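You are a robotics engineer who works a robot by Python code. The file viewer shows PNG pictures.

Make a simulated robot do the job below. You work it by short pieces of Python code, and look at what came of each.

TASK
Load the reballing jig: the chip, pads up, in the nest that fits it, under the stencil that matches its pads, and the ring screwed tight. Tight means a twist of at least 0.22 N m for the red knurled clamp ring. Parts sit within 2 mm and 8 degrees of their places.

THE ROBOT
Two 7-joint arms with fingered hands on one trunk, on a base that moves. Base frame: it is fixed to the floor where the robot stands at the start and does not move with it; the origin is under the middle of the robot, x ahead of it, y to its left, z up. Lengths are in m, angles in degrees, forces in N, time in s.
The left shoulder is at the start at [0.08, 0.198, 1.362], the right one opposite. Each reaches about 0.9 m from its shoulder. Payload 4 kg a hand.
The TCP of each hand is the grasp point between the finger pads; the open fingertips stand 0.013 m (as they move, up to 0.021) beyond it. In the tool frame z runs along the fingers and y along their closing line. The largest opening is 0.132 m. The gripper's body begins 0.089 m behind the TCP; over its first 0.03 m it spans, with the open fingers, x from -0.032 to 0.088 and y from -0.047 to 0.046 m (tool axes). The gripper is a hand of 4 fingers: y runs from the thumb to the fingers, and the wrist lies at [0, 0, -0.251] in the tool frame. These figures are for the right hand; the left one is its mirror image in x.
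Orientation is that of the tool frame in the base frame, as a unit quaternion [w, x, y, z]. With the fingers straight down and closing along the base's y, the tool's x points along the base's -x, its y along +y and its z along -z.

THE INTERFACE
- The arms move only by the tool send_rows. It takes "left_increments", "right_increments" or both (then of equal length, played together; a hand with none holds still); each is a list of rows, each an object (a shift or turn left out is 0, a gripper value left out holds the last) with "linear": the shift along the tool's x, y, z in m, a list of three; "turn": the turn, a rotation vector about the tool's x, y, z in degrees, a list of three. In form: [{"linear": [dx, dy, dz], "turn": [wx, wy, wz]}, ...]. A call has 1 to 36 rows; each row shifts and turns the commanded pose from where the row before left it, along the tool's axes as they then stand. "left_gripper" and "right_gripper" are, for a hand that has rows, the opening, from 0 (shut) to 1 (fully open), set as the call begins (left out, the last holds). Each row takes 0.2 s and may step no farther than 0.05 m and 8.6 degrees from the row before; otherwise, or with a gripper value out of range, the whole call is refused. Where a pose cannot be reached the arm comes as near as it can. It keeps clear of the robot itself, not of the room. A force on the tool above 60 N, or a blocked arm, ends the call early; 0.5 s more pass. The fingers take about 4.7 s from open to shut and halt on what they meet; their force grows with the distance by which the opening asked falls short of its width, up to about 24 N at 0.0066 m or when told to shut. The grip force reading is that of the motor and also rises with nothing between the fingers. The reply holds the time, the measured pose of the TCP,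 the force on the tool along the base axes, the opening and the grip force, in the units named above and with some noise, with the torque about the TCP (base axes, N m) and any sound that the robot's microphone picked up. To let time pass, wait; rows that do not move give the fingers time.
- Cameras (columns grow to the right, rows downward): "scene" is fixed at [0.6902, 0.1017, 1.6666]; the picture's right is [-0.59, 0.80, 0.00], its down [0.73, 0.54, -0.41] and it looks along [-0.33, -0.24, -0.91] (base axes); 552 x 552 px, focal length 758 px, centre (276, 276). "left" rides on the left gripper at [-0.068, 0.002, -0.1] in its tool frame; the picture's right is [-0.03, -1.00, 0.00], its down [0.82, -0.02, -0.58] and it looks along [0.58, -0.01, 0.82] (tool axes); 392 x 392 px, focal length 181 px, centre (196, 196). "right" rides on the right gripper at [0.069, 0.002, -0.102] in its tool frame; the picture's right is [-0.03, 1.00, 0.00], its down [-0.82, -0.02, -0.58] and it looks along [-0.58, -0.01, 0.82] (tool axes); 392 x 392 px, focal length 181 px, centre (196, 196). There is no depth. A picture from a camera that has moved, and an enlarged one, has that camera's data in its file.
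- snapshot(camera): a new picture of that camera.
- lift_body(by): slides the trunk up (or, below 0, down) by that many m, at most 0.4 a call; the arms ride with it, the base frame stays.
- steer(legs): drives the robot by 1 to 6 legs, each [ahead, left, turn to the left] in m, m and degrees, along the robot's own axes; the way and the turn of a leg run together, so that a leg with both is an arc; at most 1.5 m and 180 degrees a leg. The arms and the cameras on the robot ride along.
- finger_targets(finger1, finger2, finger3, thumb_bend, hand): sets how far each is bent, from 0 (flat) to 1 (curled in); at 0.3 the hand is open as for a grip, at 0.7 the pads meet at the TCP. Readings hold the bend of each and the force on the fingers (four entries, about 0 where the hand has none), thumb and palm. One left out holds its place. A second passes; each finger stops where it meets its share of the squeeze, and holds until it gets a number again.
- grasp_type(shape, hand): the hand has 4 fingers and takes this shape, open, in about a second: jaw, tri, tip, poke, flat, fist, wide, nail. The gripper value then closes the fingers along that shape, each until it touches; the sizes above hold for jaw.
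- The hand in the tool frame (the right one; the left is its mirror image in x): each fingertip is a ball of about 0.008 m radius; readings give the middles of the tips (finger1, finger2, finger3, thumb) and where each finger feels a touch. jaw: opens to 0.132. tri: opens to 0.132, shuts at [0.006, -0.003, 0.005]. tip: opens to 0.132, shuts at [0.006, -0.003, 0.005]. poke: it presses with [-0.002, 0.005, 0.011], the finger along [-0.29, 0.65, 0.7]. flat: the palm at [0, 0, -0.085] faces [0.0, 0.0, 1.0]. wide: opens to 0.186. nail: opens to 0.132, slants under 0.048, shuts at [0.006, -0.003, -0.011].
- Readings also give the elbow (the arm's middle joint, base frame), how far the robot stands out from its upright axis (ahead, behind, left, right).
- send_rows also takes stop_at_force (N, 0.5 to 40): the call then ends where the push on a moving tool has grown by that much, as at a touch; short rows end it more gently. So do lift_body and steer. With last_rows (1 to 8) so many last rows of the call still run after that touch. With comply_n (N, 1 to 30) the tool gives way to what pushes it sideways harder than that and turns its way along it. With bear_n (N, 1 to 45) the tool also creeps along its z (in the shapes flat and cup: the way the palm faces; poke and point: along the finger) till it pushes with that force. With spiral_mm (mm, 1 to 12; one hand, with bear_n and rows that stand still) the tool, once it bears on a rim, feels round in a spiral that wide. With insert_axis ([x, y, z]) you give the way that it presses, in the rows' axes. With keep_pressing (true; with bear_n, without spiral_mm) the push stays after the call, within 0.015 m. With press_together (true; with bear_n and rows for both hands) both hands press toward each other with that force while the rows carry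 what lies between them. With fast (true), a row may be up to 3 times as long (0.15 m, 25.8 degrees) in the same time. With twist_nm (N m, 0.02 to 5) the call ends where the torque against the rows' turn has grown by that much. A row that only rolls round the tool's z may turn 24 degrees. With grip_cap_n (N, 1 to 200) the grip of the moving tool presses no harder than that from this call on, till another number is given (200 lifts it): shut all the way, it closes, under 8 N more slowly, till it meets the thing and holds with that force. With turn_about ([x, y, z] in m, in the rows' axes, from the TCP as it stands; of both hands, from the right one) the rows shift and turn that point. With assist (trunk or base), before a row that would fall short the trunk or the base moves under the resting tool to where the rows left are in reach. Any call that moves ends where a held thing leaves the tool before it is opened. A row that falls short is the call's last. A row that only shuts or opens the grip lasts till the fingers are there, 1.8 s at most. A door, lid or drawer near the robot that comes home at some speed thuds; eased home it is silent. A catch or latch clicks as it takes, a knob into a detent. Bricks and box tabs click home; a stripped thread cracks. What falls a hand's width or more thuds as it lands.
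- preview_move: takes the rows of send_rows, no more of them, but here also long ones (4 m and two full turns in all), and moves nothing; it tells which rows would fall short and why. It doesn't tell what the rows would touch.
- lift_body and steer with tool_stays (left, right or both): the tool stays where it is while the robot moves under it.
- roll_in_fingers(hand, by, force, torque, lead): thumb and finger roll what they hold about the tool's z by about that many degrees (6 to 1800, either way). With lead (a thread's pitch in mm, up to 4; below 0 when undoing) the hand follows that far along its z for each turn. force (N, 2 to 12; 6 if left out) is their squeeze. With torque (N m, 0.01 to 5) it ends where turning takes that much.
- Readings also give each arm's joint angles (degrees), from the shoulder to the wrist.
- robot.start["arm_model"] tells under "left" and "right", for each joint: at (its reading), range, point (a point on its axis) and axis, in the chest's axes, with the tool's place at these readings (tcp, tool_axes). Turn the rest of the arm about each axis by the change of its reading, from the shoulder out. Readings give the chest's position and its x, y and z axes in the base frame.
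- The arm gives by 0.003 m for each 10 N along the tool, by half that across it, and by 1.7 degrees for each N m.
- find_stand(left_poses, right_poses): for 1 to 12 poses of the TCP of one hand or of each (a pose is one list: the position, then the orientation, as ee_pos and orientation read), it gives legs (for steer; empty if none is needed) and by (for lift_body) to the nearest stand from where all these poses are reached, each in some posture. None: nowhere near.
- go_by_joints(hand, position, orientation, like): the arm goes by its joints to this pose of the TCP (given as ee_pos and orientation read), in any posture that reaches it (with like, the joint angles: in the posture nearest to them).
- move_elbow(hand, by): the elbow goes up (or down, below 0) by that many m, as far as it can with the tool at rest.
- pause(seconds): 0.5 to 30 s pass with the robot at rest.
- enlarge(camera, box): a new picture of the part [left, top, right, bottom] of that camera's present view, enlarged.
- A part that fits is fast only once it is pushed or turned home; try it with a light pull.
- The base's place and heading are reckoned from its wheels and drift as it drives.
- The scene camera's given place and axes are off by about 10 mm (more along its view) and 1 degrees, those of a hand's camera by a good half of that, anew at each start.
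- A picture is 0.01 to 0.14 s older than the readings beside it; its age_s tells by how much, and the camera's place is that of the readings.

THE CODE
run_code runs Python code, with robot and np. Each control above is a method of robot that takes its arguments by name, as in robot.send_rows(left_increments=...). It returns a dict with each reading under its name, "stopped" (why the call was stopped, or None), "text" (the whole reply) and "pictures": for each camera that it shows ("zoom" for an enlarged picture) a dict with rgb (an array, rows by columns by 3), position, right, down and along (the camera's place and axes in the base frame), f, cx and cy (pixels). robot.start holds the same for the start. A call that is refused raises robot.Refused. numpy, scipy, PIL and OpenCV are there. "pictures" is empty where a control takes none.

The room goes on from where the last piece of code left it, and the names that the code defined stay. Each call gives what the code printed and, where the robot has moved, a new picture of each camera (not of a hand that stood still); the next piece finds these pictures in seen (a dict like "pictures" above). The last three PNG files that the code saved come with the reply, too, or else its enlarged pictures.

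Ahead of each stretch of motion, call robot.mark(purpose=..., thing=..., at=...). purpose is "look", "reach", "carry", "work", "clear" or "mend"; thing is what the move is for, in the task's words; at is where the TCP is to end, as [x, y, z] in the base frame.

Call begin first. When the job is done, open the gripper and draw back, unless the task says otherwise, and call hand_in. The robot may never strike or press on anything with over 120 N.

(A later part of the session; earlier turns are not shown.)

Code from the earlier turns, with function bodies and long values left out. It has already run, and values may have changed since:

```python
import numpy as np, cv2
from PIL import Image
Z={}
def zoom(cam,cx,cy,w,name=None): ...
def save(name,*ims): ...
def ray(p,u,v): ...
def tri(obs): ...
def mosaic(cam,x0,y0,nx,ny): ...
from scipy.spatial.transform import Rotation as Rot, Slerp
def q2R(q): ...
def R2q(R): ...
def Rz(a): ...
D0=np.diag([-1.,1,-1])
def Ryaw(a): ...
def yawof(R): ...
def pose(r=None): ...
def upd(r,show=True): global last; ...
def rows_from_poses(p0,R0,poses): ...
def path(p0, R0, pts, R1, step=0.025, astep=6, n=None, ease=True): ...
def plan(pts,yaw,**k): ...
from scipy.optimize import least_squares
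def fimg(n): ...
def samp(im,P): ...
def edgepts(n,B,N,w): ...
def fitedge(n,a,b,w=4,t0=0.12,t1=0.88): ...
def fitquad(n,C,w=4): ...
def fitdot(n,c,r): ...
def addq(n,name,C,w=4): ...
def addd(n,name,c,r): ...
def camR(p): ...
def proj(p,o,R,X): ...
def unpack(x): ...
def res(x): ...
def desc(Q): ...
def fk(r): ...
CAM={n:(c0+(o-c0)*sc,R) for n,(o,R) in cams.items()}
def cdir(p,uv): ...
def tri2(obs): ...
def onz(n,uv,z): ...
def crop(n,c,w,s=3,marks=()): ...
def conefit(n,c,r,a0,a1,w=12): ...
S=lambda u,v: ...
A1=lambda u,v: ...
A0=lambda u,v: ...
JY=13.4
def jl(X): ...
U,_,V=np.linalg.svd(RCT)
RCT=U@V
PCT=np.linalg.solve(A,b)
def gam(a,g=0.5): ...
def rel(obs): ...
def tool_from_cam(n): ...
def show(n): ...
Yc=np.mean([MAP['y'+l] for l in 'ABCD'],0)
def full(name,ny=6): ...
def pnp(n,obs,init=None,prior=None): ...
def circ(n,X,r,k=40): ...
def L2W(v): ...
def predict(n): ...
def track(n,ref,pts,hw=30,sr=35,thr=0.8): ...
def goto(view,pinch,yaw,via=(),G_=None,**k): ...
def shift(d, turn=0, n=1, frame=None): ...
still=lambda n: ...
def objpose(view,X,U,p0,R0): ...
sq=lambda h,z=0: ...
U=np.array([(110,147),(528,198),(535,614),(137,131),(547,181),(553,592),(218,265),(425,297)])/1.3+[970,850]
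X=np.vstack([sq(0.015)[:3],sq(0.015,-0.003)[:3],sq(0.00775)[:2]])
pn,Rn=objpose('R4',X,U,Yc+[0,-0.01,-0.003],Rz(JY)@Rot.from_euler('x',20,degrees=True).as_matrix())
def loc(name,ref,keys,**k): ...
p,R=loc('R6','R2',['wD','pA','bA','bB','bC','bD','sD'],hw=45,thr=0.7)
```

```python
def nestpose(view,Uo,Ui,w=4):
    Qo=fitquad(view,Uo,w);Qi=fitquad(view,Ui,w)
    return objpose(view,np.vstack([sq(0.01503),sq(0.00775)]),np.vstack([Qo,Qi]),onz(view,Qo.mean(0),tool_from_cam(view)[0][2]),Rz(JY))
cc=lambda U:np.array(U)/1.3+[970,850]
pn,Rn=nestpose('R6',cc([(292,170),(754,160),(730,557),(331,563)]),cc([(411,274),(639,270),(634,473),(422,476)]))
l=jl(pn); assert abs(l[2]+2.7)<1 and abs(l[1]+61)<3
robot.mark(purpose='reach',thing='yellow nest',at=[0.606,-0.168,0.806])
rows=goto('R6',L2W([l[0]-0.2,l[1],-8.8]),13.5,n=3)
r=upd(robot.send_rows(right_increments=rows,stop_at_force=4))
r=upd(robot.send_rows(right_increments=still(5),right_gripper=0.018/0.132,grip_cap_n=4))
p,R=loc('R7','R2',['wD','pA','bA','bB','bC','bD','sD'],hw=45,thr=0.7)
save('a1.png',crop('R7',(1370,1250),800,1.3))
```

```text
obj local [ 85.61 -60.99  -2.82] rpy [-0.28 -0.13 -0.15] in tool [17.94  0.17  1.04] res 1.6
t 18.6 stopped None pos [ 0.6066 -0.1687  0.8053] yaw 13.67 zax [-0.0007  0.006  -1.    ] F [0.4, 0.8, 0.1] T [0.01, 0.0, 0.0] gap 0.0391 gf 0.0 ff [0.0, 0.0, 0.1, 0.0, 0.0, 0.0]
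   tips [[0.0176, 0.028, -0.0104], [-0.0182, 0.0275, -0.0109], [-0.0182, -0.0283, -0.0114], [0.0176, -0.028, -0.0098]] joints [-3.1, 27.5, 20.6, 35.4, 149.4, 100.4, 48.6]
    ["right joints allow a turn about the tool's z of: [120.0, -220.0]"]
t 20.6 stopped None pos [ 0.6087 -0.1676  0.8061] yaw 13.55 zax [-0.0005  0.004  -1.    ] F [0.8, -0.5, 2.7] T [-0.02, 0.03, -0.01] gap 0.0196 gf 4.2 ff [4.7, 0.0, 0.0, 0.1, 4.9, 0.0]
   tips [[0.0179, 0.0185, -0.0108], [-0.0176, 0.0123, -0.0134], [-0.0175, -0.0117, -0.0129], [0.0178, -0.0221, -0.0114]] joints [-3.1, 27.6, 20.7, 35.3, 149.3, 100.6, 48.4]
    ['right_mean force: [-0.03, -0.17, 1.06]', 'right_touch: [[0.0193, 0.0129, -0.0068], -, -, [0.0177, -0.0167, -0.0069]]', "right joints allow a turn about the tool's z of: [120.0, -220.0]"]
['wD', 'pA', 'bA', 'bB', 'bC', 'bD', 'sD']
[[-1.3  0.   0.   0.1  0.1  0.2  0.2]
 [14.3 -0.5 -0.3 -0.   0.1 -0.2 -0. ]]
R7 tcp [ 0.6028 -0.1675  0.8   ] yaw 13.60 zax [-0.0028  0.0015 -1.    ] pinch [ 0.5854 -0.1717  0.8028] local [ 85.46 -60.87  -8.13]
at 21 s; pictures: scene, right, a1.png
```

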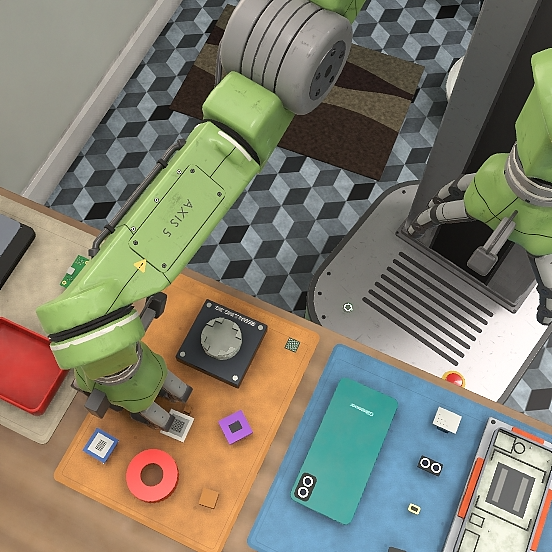

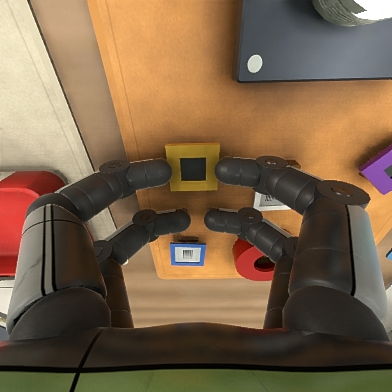

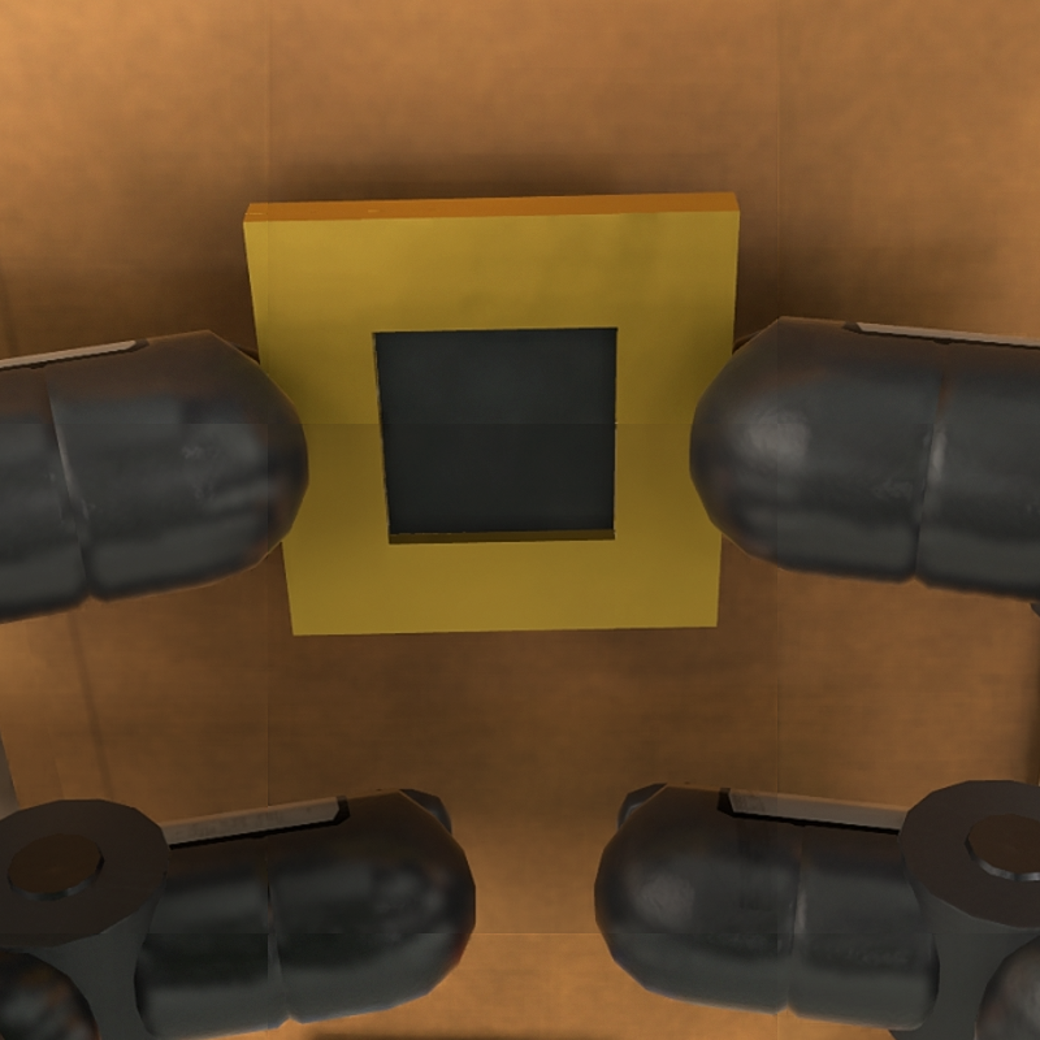

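```python
def edgefit_pose(view,segs,p0,R0,ws=(5,3,2.5),verbose=True,mask=True):
    # segs: list of (a,b) in the object's frame; fits the object's pose in the world for the present CAM[view]
    p,R=p0.copy(),R0.copy(); im=fimg(view)
    X=[];T=[]
    for a,b in segs:
        a=np.array(a,float);b=np.array(b,float);m=max(4,int(np.linalg.norm(b-a)/0.0006))
        for t in np.linspace(0.08,0.92,m): X.append(a+t*(b-a));T.append((b-a)/np.linalg.norm(b-a))
    X=np.array(X);T=np.array(T)
    for w in ws:
        U=proj(Z[view],*CAM[view],p+X@R.T);D=proj(Z[view],*CAM[view],p+(X+1e-4*T)@R.T)-U;D/=np.linalg.norm(D,axis=1,keepdims=True);N=np.c_[-D[:,1],D[:,0]]
        ok=~fingermask(view,U) if mask else np.ones(len(U),bool)
        E=edgepts(view,U[ok],N[ok],w);good=np.isfinite(E).all(1);E=E[good];Xo=X[ok][good];No=N[ok][good]
        f=lambda x:((proj(Z[view],*CAM[view],p+x[:3]+Xo@(Rot.from_rotvec(x[3:]).as_matrix()@R).T)-E)*No).sum(1)
        s=least_squares(f,np.zeros(6),x_scale=1e-3,loss='cauchy',f_scale=0.5 if w<4 else 1.5)
        p=p+s.x[:3];R=Rot.from_rotvec(s.x[3:]).as_matrix()@R
    if verbose:
        pt,Rt=tool_from_cam(view)
        print('obj local',jl(p),'rpy',Rot.from_matrix(Rz(-JY)@R).as_euler('xyz',degrees=True).round(2),'in tool',(Rt.T@(p-pt)*1000).round(2),Rot.from_matrix(D0@Rt.T@R).as_euler('xyz',degrees=True).round(2),'med res %.2f'%np.median(np.abs(s.fun)),len(E))
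    return p,R,E
def fingermask(view,U,rad=0.0095):
    d=cdir(Z[view],U)@RCT.T; m=np.zeros(len(U),bool)
    for t in Z[view]['read']['right_fingertips']:
        t=np.array(t)
        for s in np.linspace(0,1,6):
            c=t+s*np.array([0,np.sign(t[1])*0.02,-0.0093])-PCT
            m|=np.linalg.norm(c-d*(d@c)[:,None],axis=1)<rad
    return m
qs=lambda Q:[(Q[i],Q[(i+1)%4]) for i in range(4)]
NEST=qs(sq(0.015))+qs(sq(0.00775))+[(sq(0.015,-0.003)[0],sq(0.015,-0.003)[1])]
pn,Rn=objpose('R7',np.vstack([sq(0.015),sq(0.00775)]),cc([(244,222),(740,210),(717,626),(293,635),(373,333),(618,327),(615,539),(388,544)]),pn,Rn)
pn,Rn,E=edgefit_pose('R7',NEST,pn,Rn)
pt,Rt=tool_from_cam('R7'); held=(Rt.T@(pn-pt),Rt.T@Rn)
robot.mark(purpose='carry',thing='yellow nest',at=[0.509,-0.128,0.828])
r=upd(robot.send_rows(right_increments=shift([0,0,4])+shift([0,0,6])))
p,R=loc('R8','R2',['pA','bA','bB','bC','bD','sD'],hw=45,thr=0.7)
pn,Rn,E=edgefit_pose('R8',NEST,p+R@held[0],R@held[1])
save('a1.png',crop('R8',(1370,1250),800,1.3,E))
```

```text
obj local [ 85.55 -62.55  -2.53] rpy [-0.54  0.   -0.08] in tool [17.94 -1.66 -8.41] res 0.8
obj local [ 85.45 -62.55  -2.31] rpy [-0.31  0.12  0.01] in tool [18.03 -1.66 -8.62] [-0.43 -0.02 -0.2 ] med res 0.25 281
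t 21.5 stopped None pos [ 0.6065 -0.1673  0.8149] yaw 13.55 zax [ 0.0013  0.0062 -1.    ] F [0.1, -0.8, -0.5] T [0.0, -0.02, -0.02] gap 0.0184 gf 2.8 ff [3.5, 0.0, 0.0, 0.0, 4.0, 0.0]
   tips [[0.0179, 0.0185, -0.0108], [-0.0176, 0.0123, -0.0134], [-0.0175, -0.0117, -0.0129], [0.0174, -0.021, -0.0102]] joints [-3.2, 26.4, 22.5, 36.3, 148.3, 102.7, 47.5]
    ['right_touch: [[0.0186, 0.0142, -0.0037], -, -, [0.018, -0.0154, -0.0058]]', "right joints allow a turn about the tool's z of: [120.0, -220.0]"]
['pA', 'bA', 'bB', 'bC', 'bD', 'sD']
[[ 0.1 -0.6  0.   0.1  0.2  0.1]
 [-0.2 -0.3  0.1  0.1  0.   0.2]]
R8 tcp [ 0.6029 -0.1668  0.8082] yaw 13.55 zax [-0.0014  0.0039 -1.    ] pinch [ 0.5854 -0.1711  0.811 ] local [ 85.66 -60.26   0.09]
obj local [ 85.67 -61.48   4.64] rpy [-2.51 -0.07  0.11] in tool [17.99 -1.2  -7.35] [-2.74 -0.1  -0.03] med res 0.28 278
at 21 s; pictures: scene, right, a1.png
```

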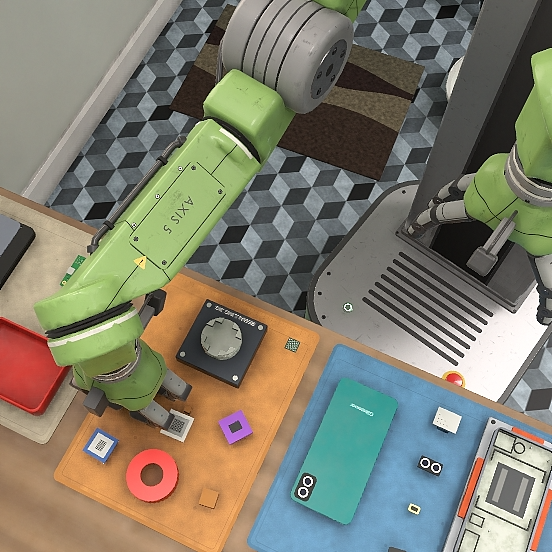

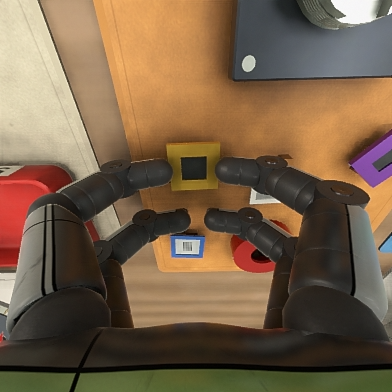

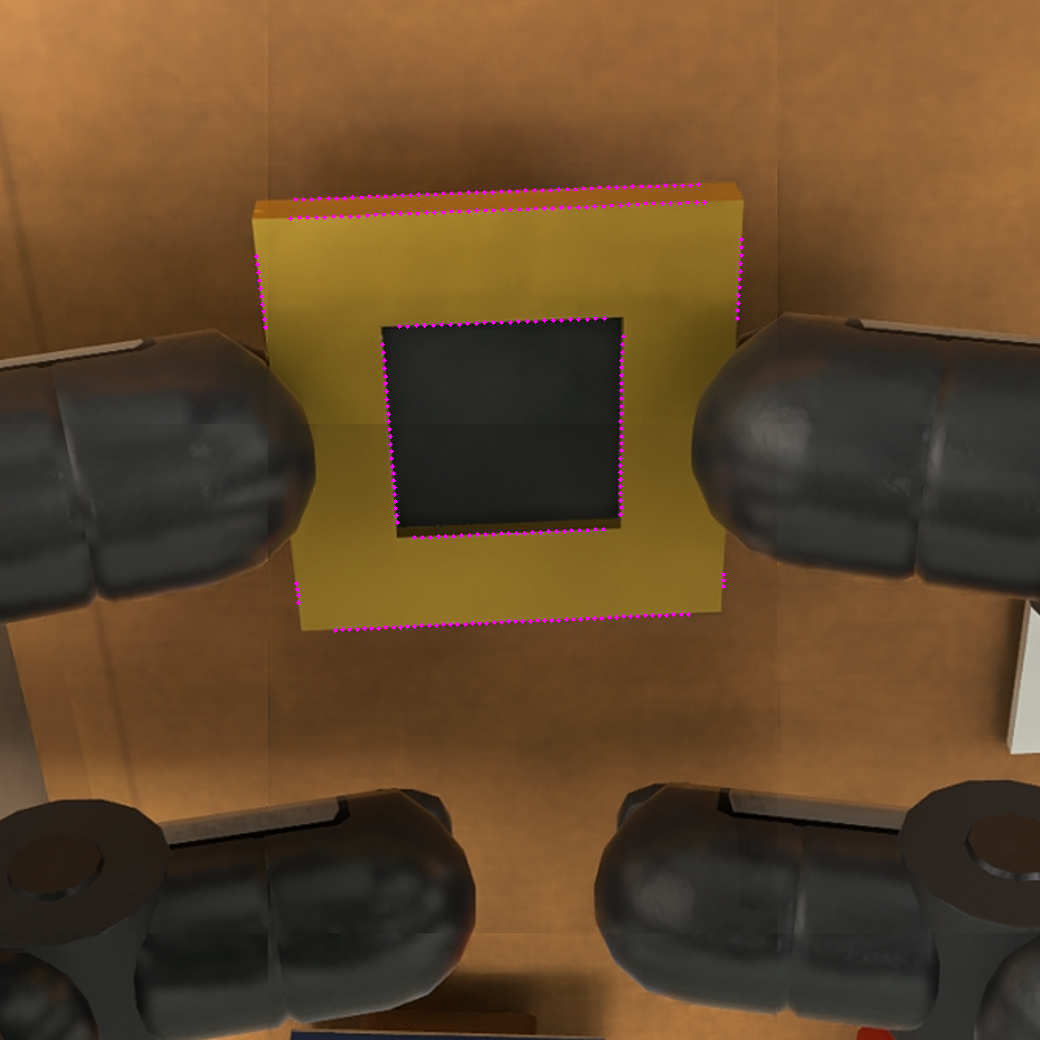

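```python
held=(R.T@(pn-p),R.T@Rn)
r=upd(robot.pause(seconds=1.0))
p,R=loc('R9','R2',['pA','bA','bB','bC','bD','sD'],hw=45,thr=0.7)
pn,Rn,E=edgefit_pose('R9',NEST,p+R@held[0],R@held[1],ws=(7,5,3,2.5))
save('a1.png',crop('R9',(1370,1250),800,1.3,E))
```

```text
t 22.5 stopped None pos [ 0.6076 -0.1675  0.8151] yaw 13.55 zax [-0.0007  0.006  -1.    ] F [0.3, 0.9, -0.6] T [0.03, 0.01, 0.02] gap 0.0193 gf 3.0 ff [2.3, 0.0, 0.0, 0.1, 2.4, 0.1]
   tips [[0.0179, 0.0185, -0.0108], [-0.0174, 0.0139, -0.0122], [-0.0187, -0.0139, -0.0121], [0.0174, -0.021, -0.0102]] joints [-3.1, 26.4, 22.5, 36.3, 148.3, 102.8, 47.4]
    ['right_mean force: [0.01, -0.21, -0.35]', 'right_touch: [[0.0175, 0.0139, -0.0035], -, -, [0.0185, -0.0158, -0.0042]]']
['pA', 'bA', 'bB', 'bC', 'bD', 'sD']
[[ 0.1 -0.7  0.   0.1  0.1  0.1]
 [-0.3 -0.3  0.1  0.1  0.   0.2]]
R9 tcp [ 0.6032 -0.1675  0.8085] yaw 13.55 zax [-0.001   0.0039 -1.    ] pinch [ 0.5857 -0.1717  0.8113] local [ 85.83 -60.95   0.3 ]
obj local [ 85.87 -62.51   4.04] rpy [ 0.31 -0.53  0.22] in tool [17.97 -1.55 -6.54] [ 0.08 -0.53  0.07] med res 0.28 278
at 22 s; pictures: scene, a1.png
```

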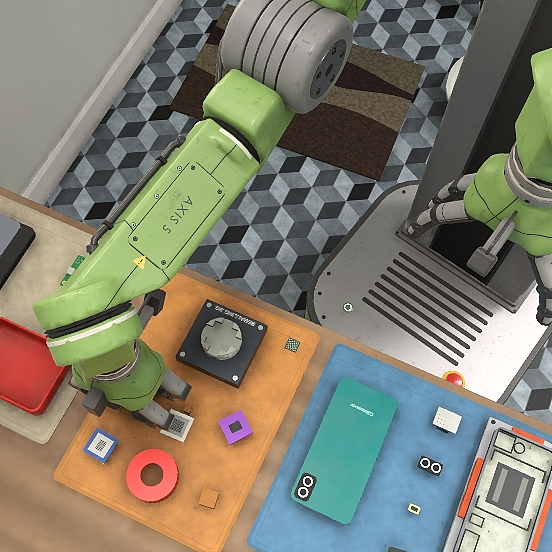

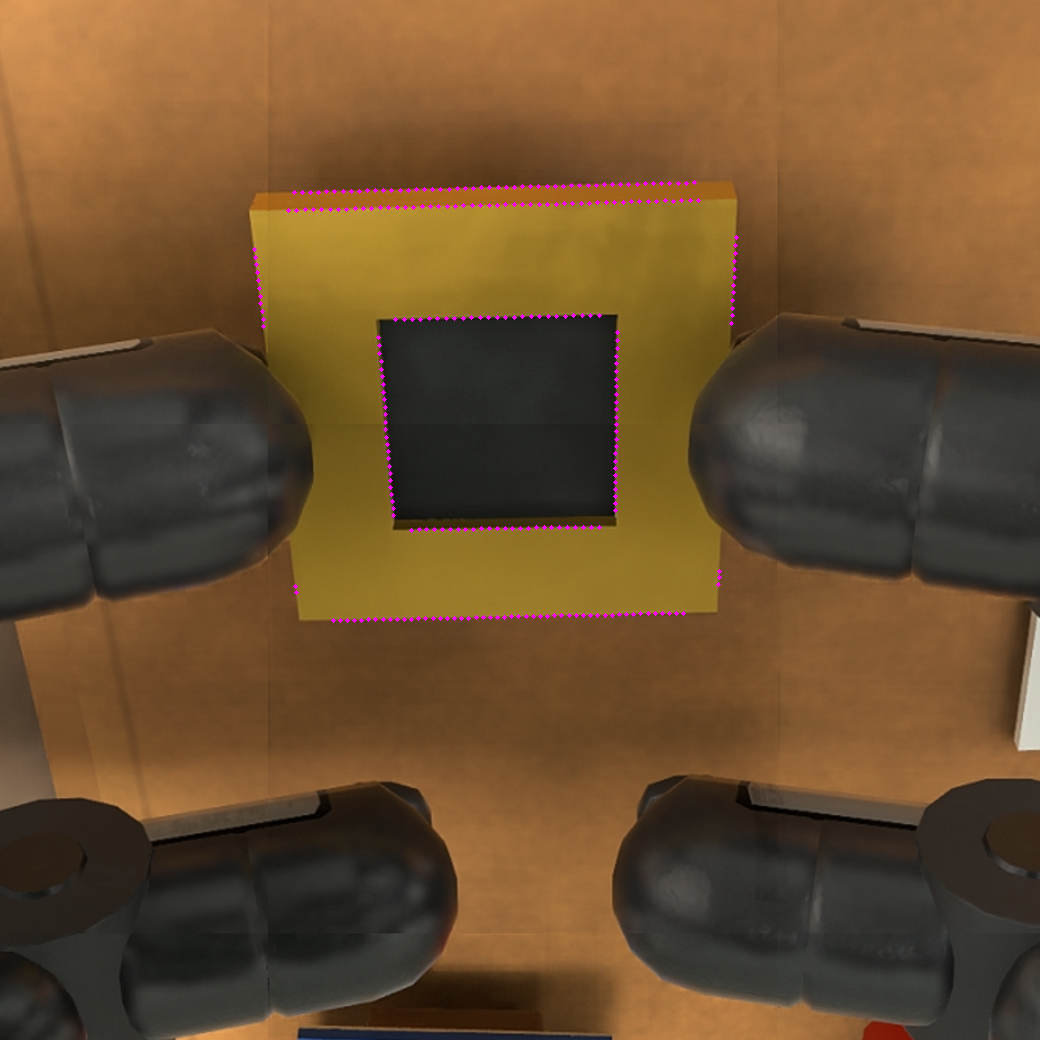

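```python
held=(R.T@(pn-p),R.T@Rn)
def carry(view,held,target,via=(),yaw=JY,level=False,**k):
    R1=Ryaw(yaw)
    if level: R1=Rz(JY)@held[1].T
    else:
        M=Rz(-JY)@R1@held[1]; R1=Rz(-np.degrees(np.arctan2(M[1,0],M[0,0])))@R1
    return goto(view,L2W(target),R1,via=via,G_=held[0],**k)
rows=carry('R9',held,[0,0,23],via=[lambda a,b:a+[0,0,0.035],lambda a,b:b+[0,0,0.02]],n=10)
robot.mark(purpose='carry',thing='yellow nest',at=[0.509,-0.127,0.826])
r=upd(robot.send_rows(right_increments=rows+still(2)))
full('R10');CAM['R10']=predict('R10');show('R10')
Image.fromarray(Z['R10']['rgb'][400:2000,570:2170]).save('a1.png')
```

```text
t 25.0 stopped None pos [ 0.5085 -0.1267  0.8337] yaw 13.10 zax [ 0.0015  0.0042 -1.    ] F [0.5, 0.6, -0.1] T [0.0, -0.02, 0.0] gap 0.0169 gf 0.3 ff [2.1, 0.0, 0.1, 0.0, 2.2, 0.0]
   tips [[0.0178, 0.0185, -0.0099], [-0.0178, 0.0144, -0.0104], [-0.0181, -0.0136, -0.011], [0.0181, -0.0209, -0.0099]] joints [-9.2, -2.6, 41.2, 58.2, 139.9, 119.2, 45.7]
    ['right_mean force: [0.32, 0.1, 0.0]', 'right_touch: [[0.0199, 0.0143, -0.0025], -, -, [0.0182, -0.0158, -0.0039]]', "right joints allow a turn about the tool's z of: [130.0, -220.0]"]
R10 tcp [ 0.5053 -0.1276  0.8275] yaw 12.98 zax [-0.0004  0.0014 -1.    ] pinch [ 0.4878 -0.1316  0.8303] local [-0.19  0.75 19.3 ]
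at 25 s; pictures: scene, right, a1.png
```

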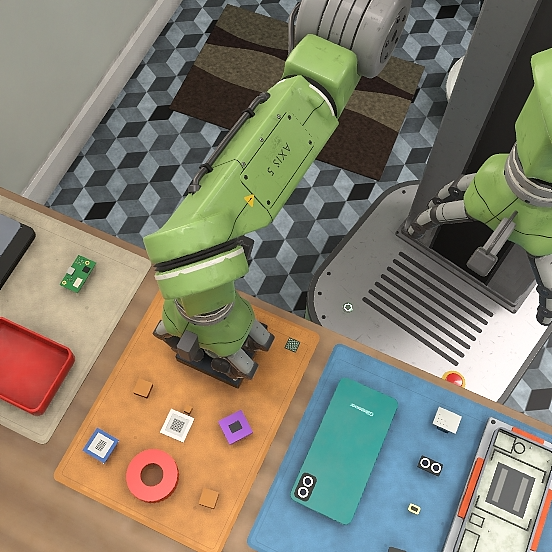

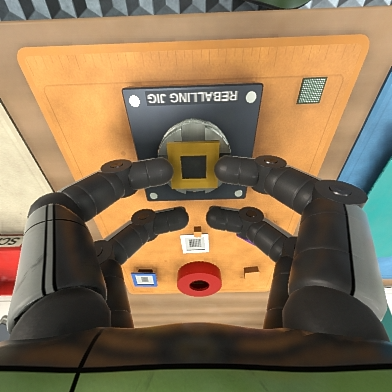

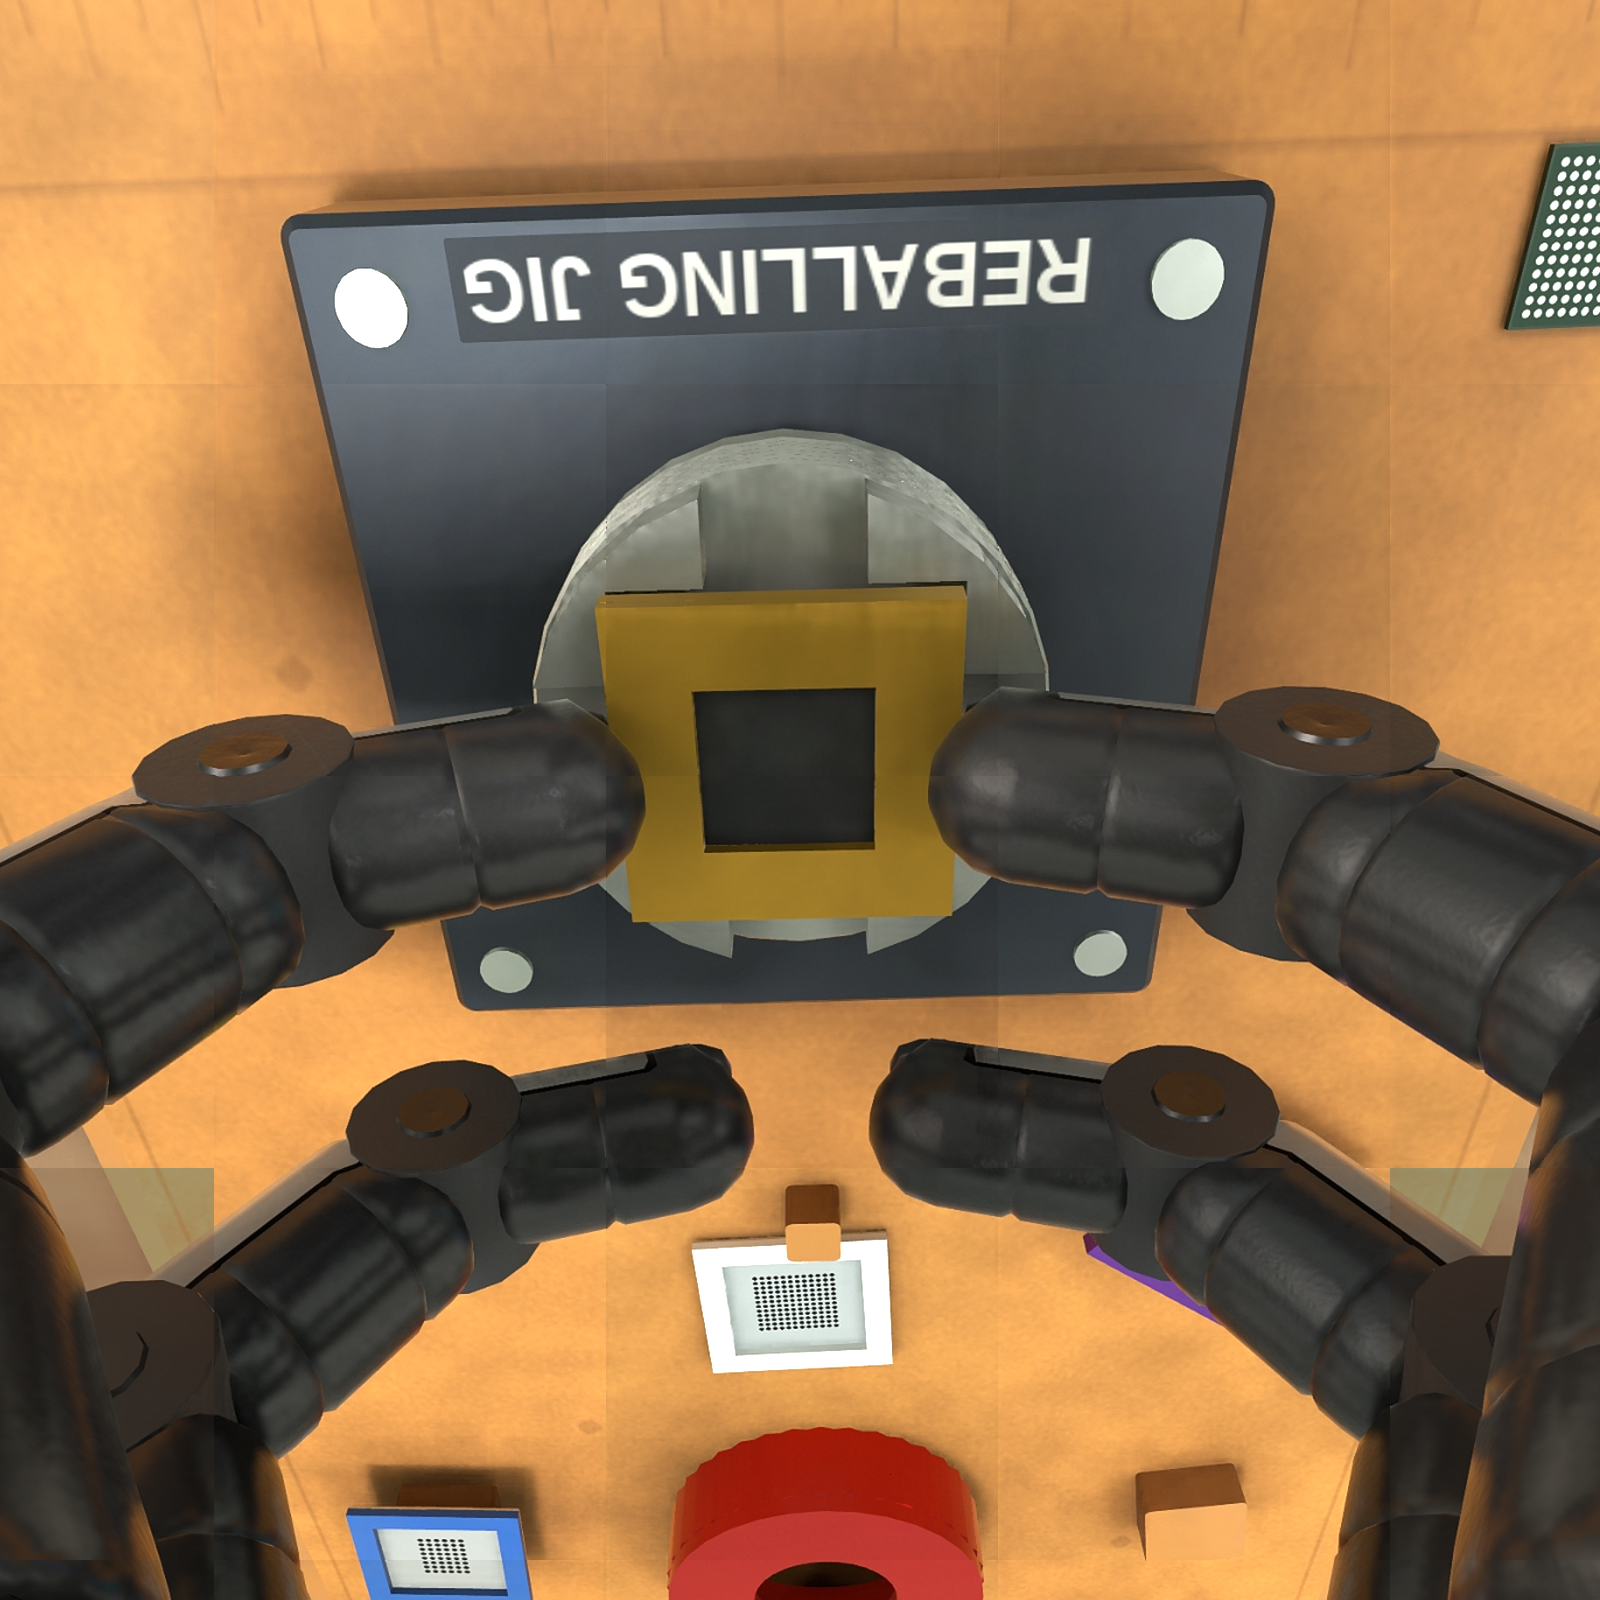

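```python
SCR=[L2W(v) for v in [(-35,-35,0),(-35,35,0),(35,35,0),(35,-35,0)]]
def jigloc(view,use=(0,1,2,3),extra=()):
    im=Z[view]['rgb'].astype(np.float32); a=np.linspace(0,2*np.pi,48,endpoint=False); ring=np.c_[np.cos(a),np.sin(a),0*a]
    ob=[]
    for i in use:
        Uc=proj(Z[view],*CAM[view],SCR[i]+0.003*ring); u=proj(Z[view],*CAM[view],SCR[i]); ui=u.round().astype(int); hw=int(np.abs(Uc-u).max())+8; sr=30
        T=np.zeros((2*hw,2*hw),np.float32); cv2.fillPoly(T,[(Uc-ui+hw-0.5).round().astype(np.int32)],1)
        M=cv2.matchTemplate(np.ascontiguousarray(im[ui[1]-hw-sr:ui[1]+hw+sr,ui[0]-hw-sr:ui[0]+hw+sr,2]),T,cv2.TM_CCOEFF_NORMED);_,mx,_,l=cv2.minMaxLoc(M)
        d=np.array(l)-sr; N=(Uc-u);N/=np.linalg.norm(N,axis=1,keepdims=True)
        E=edgepts(view,Uc+d,N,5); e=np.array(cv2.fitEllipse(E.astype(np.float32))[0])-np.array(cv2.fitEllipse(Uc.astype(np.float32))[0])
        if mx>0.75: ob.append((SCR[i],u+e))
        else: print('screw',i,'not seen',mx)
    ob+=list(extra)
    print(pnp(view,ob,CAM[view]).T); return show(view)
p,R=jigloc('R10')
pn,Rn,E=edgefit_pose('R10',NEST,p+R@held[0],R@held[1],ws=(7,5,3,2.5))
ex=track('R10','R1',['bA','bB','wA','wD','cA','cB','cC','cD'],thr=0.7);print([k for k,_ in ex])
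p,R=jigloc('R10',extra=ex)
pn,Rn,E=edgefit_pose('R10',NEST,p+R@held[0],R@held[1],ws=(7,5,3,2.5))
LUG=np.array([L2W([sx*a,sy*b,16.5]) for sx in(-1,1) for sy in(-1,1) for a,b in[(15.2,15.2),(15.2,7),(7,15.2),(22.55,7),(7,22.55)]])
save('a1.png',crop('R10',(1360,1120),560,2.5,np.vstack([proj(Z['R10'],*CAM['R10'],LUG),E])))
```

```text
[[-0.   0.1 -0.4  0.4]
 [-0.1 -0.1  0.1  0.1]]
R10 tcp [ 0.5047 -0.1274  0.8274] yaw 13.06 zax [ 0.0006  0.0074 -1.    ] pinch [ 0.4872 -0.1315  0.8302] local [-0.73  1.01 19.23]
obj local [-0.7  -0.44 22.05] rpy [ 0.5  -0.62 -0.26] in tool [17.95 -1.43 -5.63] [ 0.09 -0.49  0.09] med res 0.30 279
['bA', 'bB', 'wA', 'wD', 'cA', 'cB', 'cC', 'cD']
[[ 0.1  0.2 -0.3  0.2  0.3 -0.5  0.2 -0.  -0.2 -0.1 -0.1  0.1]
 [-0.2  0.2  0.9  0.1 -0.6  2.2 -0.1 -0.8  0.1 -0.3 -0.3 -0.1]]
R10 tcp [ 0.5047 -0.1273  0.8274] yaw 13.07 zax [ 0.      0.0053 -1.    ] pinch [ 0.4872 -0.1314  0.8302] local [-0.72  1.06 19.2 ]
obj local [-0.68 -0.39 22.02] rpy [ 0.38 -0.56 -0.24] in tool [17.95 -1.43 -5.63] [ 0.09 -0.49  0.09] med res 0.30 279
at 25 s; pictures: a1.png
```

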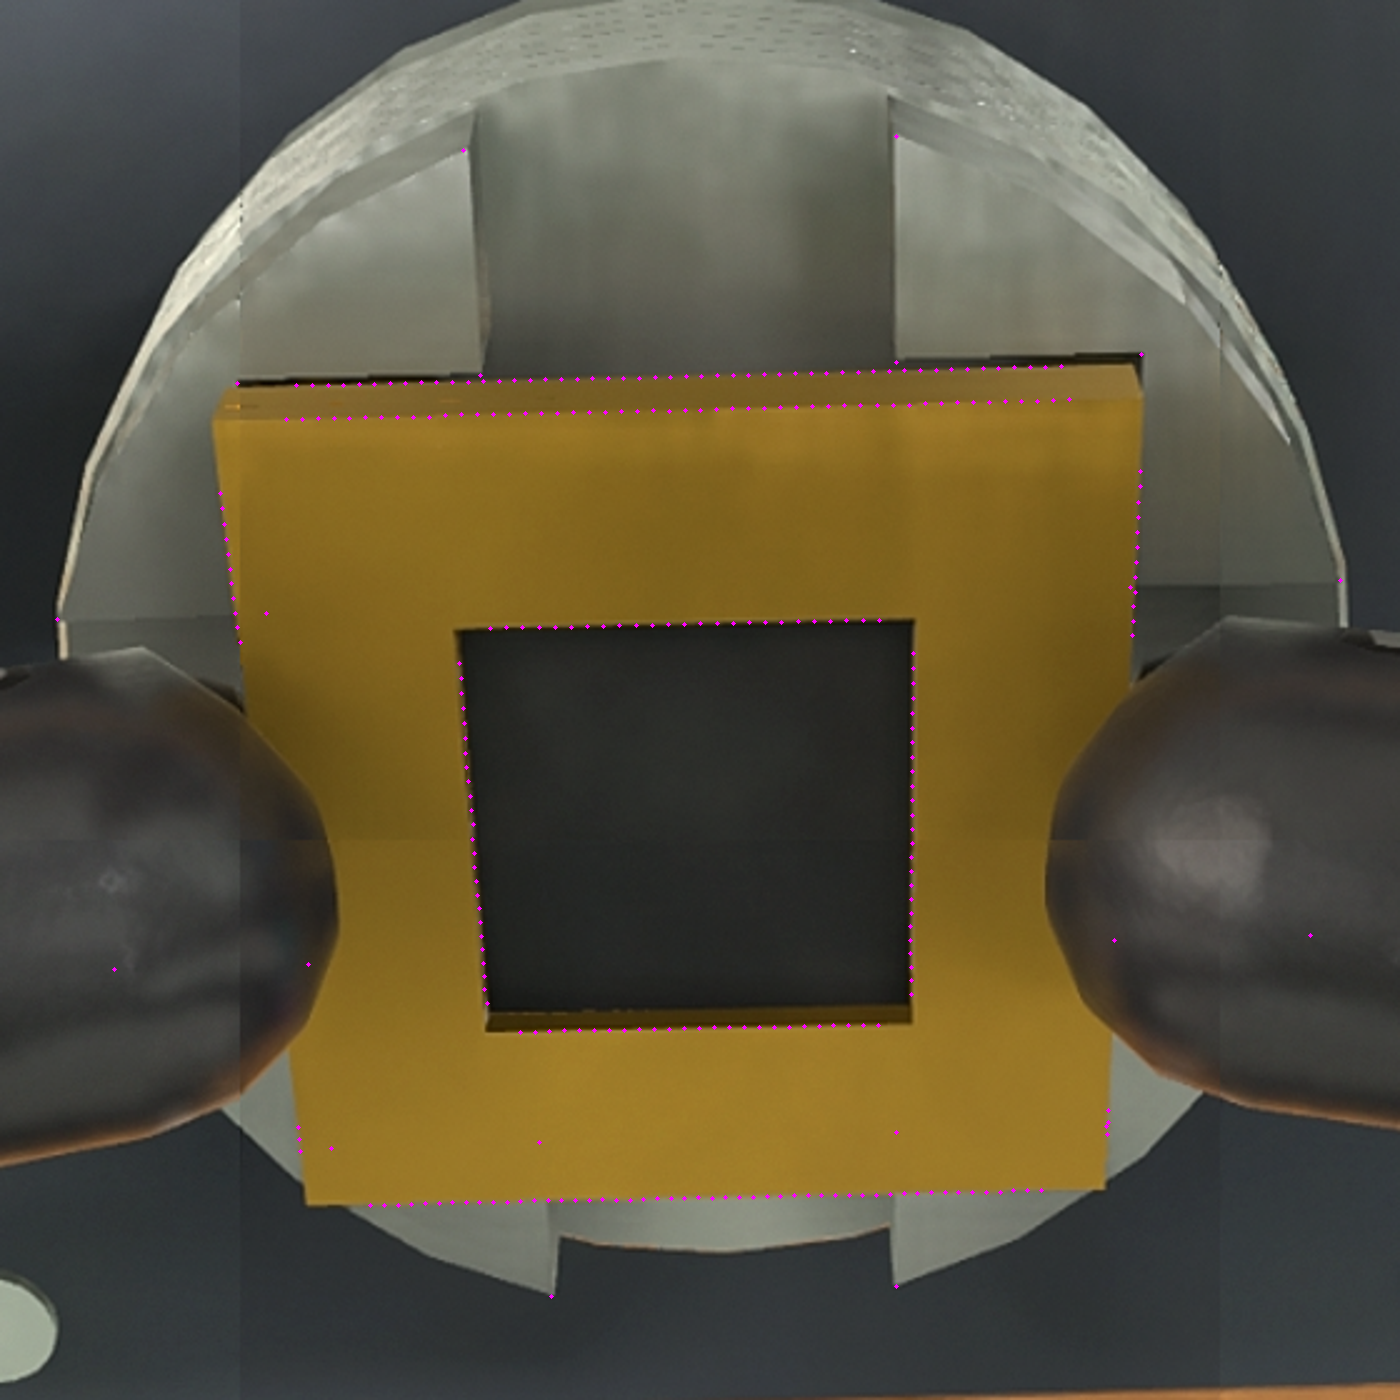

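```python
held=(R.T@(pn-p),R.T@Rn)
cnt=[10]
def look_jig(model,ws=(7,5,3,2.5),guess=None,ref='R10',keys=('bA','bB','wA','wD','wC'),use=(0,1,2,3),pic=True):
    global p,R,pn,Rn,held,V
    cnt[0]+=1;V='R%d'%cnt[0]
    full(V);CAM[V]=predict(V)
    import io,contextlib
    with contextlib.redirect_stdout(io.StringIO()): jigloc(V,use)
    ex=track(V,ref,keys,thr=0.8) if keys else []
    p,R=jigloc(V,use,extra=ex)
    g=guess or (p+R@held[0],R@held[1])
    pn,Rn,E=edgefit_pose(V,model,*g,ws=ws)
    held=(R.T@(pn-p),R.T@Rn)
    if pic: save('a1.png',crop(V,proj(Z[V],*CAM[V],L2W([0,0,16])),560,2,np.vstack([proj(Z[V],*CAM[V],LUG),E])))
def objyaw(Rn): return Rot.from_matrix(Rz(-JY)@Rn).as_euler('xyz',degrees=True)[2]
l=jl(pn)
r=upd(robot.send_rows(right_increments=shift([-l[0],-l[1],-1.6],turn=-objyaw(Rn))+still(2),turn_about=[float(x) for x in held[0]]))
look_jig(NEST)
```

```text
t 25.7 stopped None pos [ 0.5097 -0.1263  0.8333] yaw 13.44 zax [-0.0007  0.006  -1.    ] F [0.3, 0.1, 0.2] T [0.0, 0.03, 0.03] gap 0.0169 gf 0.3 ff [2.2, 0.0, 0.0, 0.1, 2.2, 0.0]
   tips [[0.0178, 0.0185, -0.0099], [-0.0178, 0.0144, -0.0104], [-0.0181, -0.0136, -0.011], [0.0181, -0.0209, -0.0099]] joints [-9.3, -2.1, 40.8, 57.7, 140.1, 118.8, 45.6]
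    ['right_mean force: [0.71, 0.22, 0.03]', 'right_touch: [[0.0186, 0.0141, -0.0021], -, -, [0.0179, -0.0161, -0.0037]]', "right joints allow a turn about the tool's z of: [130.0, -220.0]"]
[[ 0.  -0.1 -0.4  0.3 -0.1  0.2 -0.   0.   0.1]
 [-0.2 -0.1  0.6  0.1  0.2  0.1 -0.3 -0.1 -0.1]]
R11 tcp [ 0.506  -0.1259  0.8259] yaw 13.58 zax [-0.0013  0.0056 -1.    ] pinch [ 0.4885 -0.1301  0.8287] local [ 0.92  1.99 17.7 ]
obj local [ 0.95  0.59 20.44] rpy [ 0.   -1.06  0.28] in tool [17.97 -1.38 -5.55] [-0.33 -1.06  0.11] med res 0.27 279
at 26 s; pictures: scene, a1.png
```

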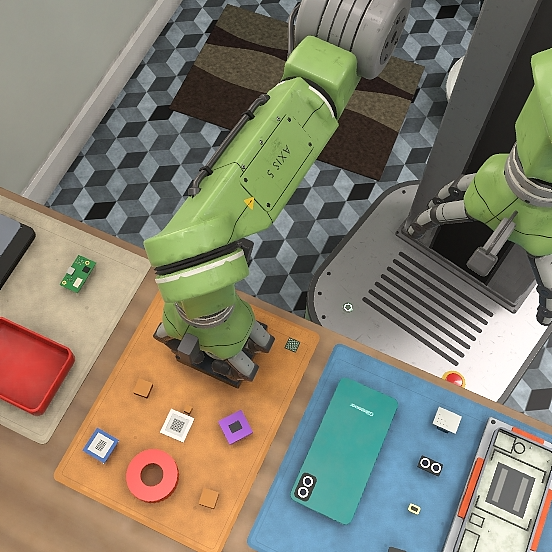

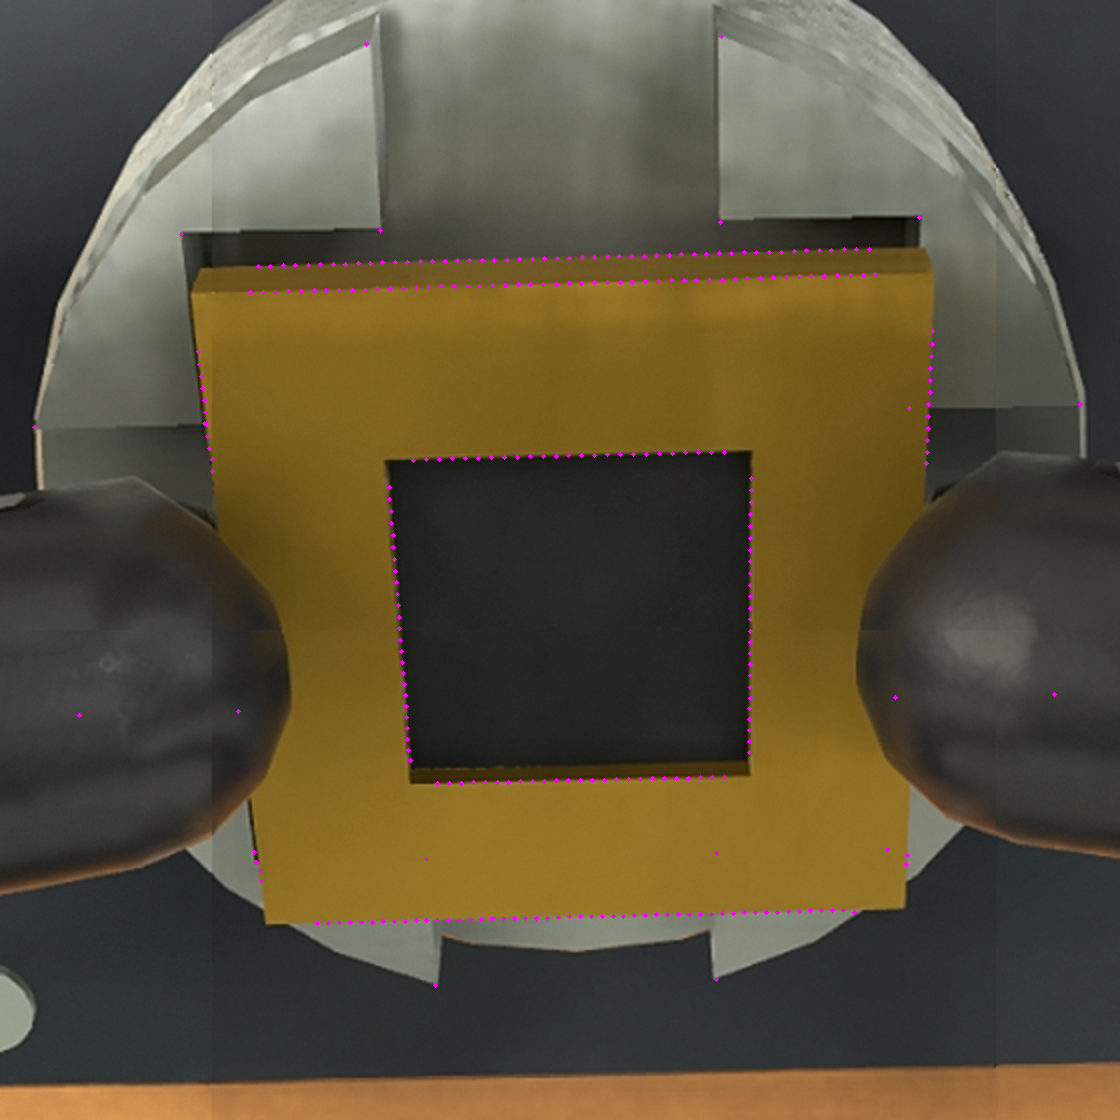

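```python
l=jl(pn)
r=upd(robot.send_rows(right_increments=shift([-0.85,-0.52,-0.2],turn=-0.25)+still(5),turn_about=[float(x) for x in held[0]]))
look_jig(NEST)
```

```text
t 27.0 stopped None pos [ 0.5084 -0.1275  0.8316] yaw 13.10 zax [-0.0005  0.004  -1.    ] F [0.5, 1.3, -0.5] T [0.02, -0.02, -0.07] gap 0.0169 gf 0.3 ff [2.2, 0.1, 0.1, 0.1, 2.1, 0.0]
   tips [[0.0178, 0.0185, -0.0099], [-0.0178, 0.0144, -0.0104], [-0.0181, -0.0136, -0.011], [0.0181, -0.0209, -0.0099]] joints [-9.2, -2.1, 40.6, 57.8, 140.2, 118.7, 46.0]
    ['right_mean force: [-0.01, 0.32, -0.01]', 'right_touch: [[0.0188, 0.0138, -0.003], -, -, [0.0178, -0.0159, -0.0035]]', "right joints allow a turn about the tool's z of: [130.0, -220.0]"]
[[ 0.1 -0.1 -0.3  0.1  0.   0.1 -0.   0.1  0.1]
 [-0.2 -0.1  0.5  0.2  0.1  0.1 -0.3 -0.1 -0.2]]
R12 tcp [ 0.5054 -0.1271  0.8248] yaw 13.07 zax [-0.0022  0.0061 -1.    ] pinch [ 0.4879 -0.1312  0.8276] local [ 0.04  1.13 16.66]
obj local [ 0.05 -0.22 19.4 ] rpy [ 0.05 -0.78 -0.15] in tool [17.98 -1.33 -5.54] [-0.32 -0.83  0.19] med res 0.27 279
at 27 s; pictures: scene, a1.png
```

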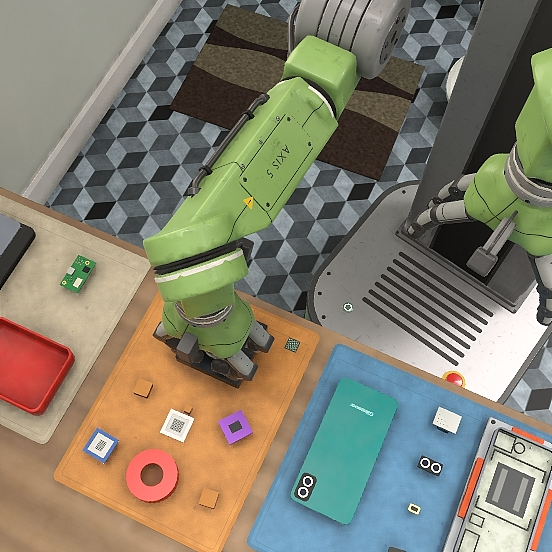

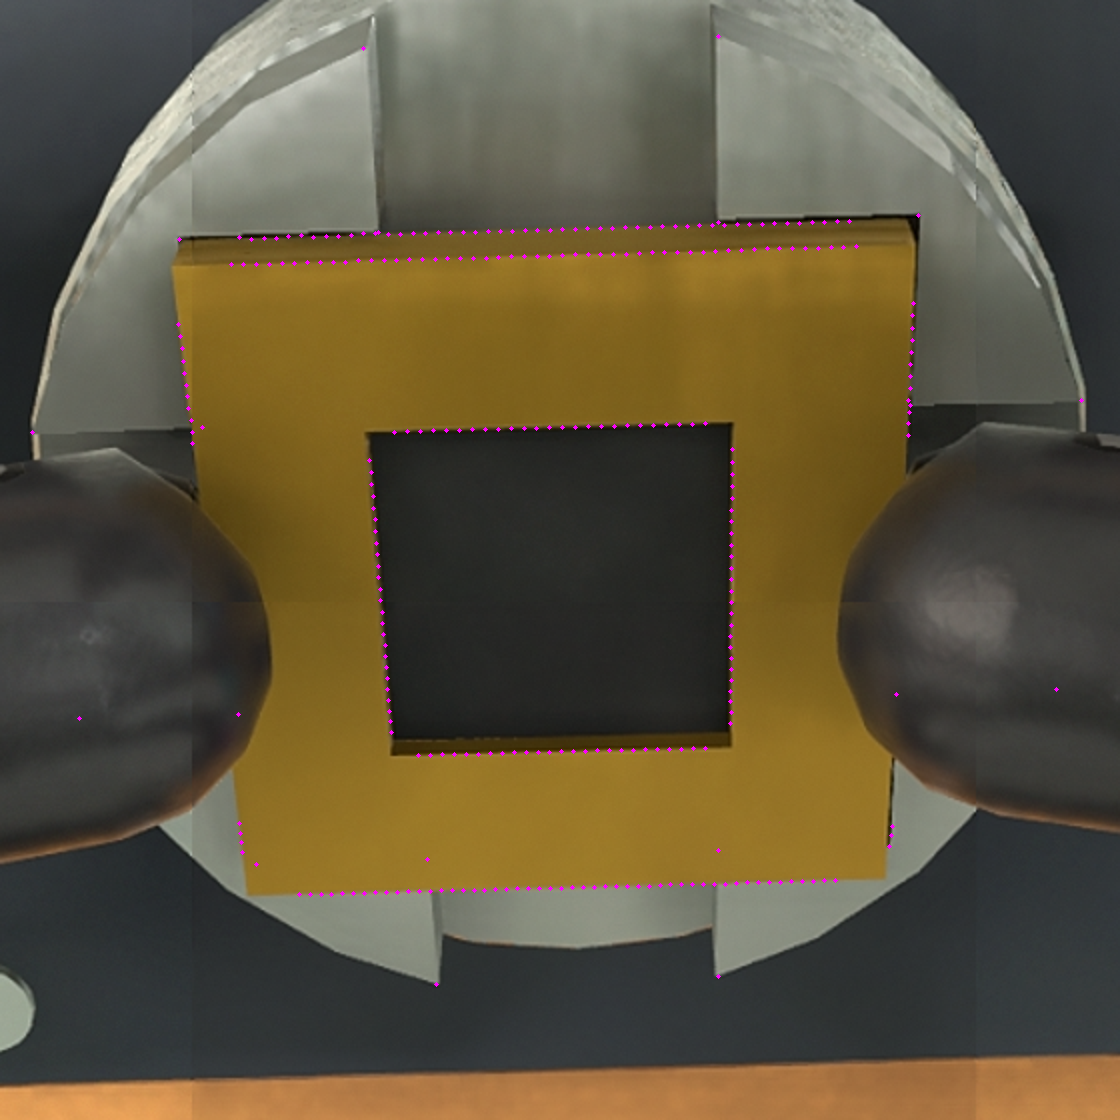

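```python
r=upd(robot.send_rows(right_increments=shift([0,0.15,-0.6])+shift([0,0,-1.6],n=2)+still(2),stop_at_force=3))
look_jig(NEST,ws=(9,5,3,2.5))
```

```text
t 28.2 stopped None pos [ 0.5088 -0.1272  0.8296] yaw 13.10 zax [-0.0005  0.004  -1.    ] F [1.1, -0.4, 1.1] T [0.03, 0.01, 0.01] gap 0.0169 gf 1.2 ff [2.1, 0.0, 0.0, 0.0, 2.8, 0.1]
   tips [[0.0182, 0.0176, -0.0094], [-0.0178, 0.0144, -0.0104], [-0.0181, -0.0136, -0.011], [0.0181, -0.0209, -0.0099]] joints [-9.3, -2.2, 40.6, 57.9, 140.2, 118.5, 46.1]
    ['right_mean force: [1.25, -0.19, 0.58]', 'right_touch: [[0.0178, 0.0134, -0.0025], -, -, [0.0188, -0.0153, -0.0037]]', "right joints allow a turn about the tool's z of: [130.0, -220.0]"]
[[ 0.1 -0.  -0.4  0.2  0.   0.1  0.   0.  -0. ]
 [-0.2 -0.1  0.6  0.1  0.1  0.2 -0.2 -0.1 -0.2]]
R13 tcp [ 0.5046 -0.1266  0.8238] yaw 13.10 zax [-0.0022  0.0057 -1.    ] pinch [ 0.4871 -0.1307  0.8266] local [-0.6   1.82 15.62]
obj local [-0.41  0.31 18.23] rpy [ 0.08  0.21 -0.11] in tool [17.8  -1.49 -5.43] [-0.26  0.17  0.18] med res 0.23 276
at 28 s; pictures: scene, a1.png
```

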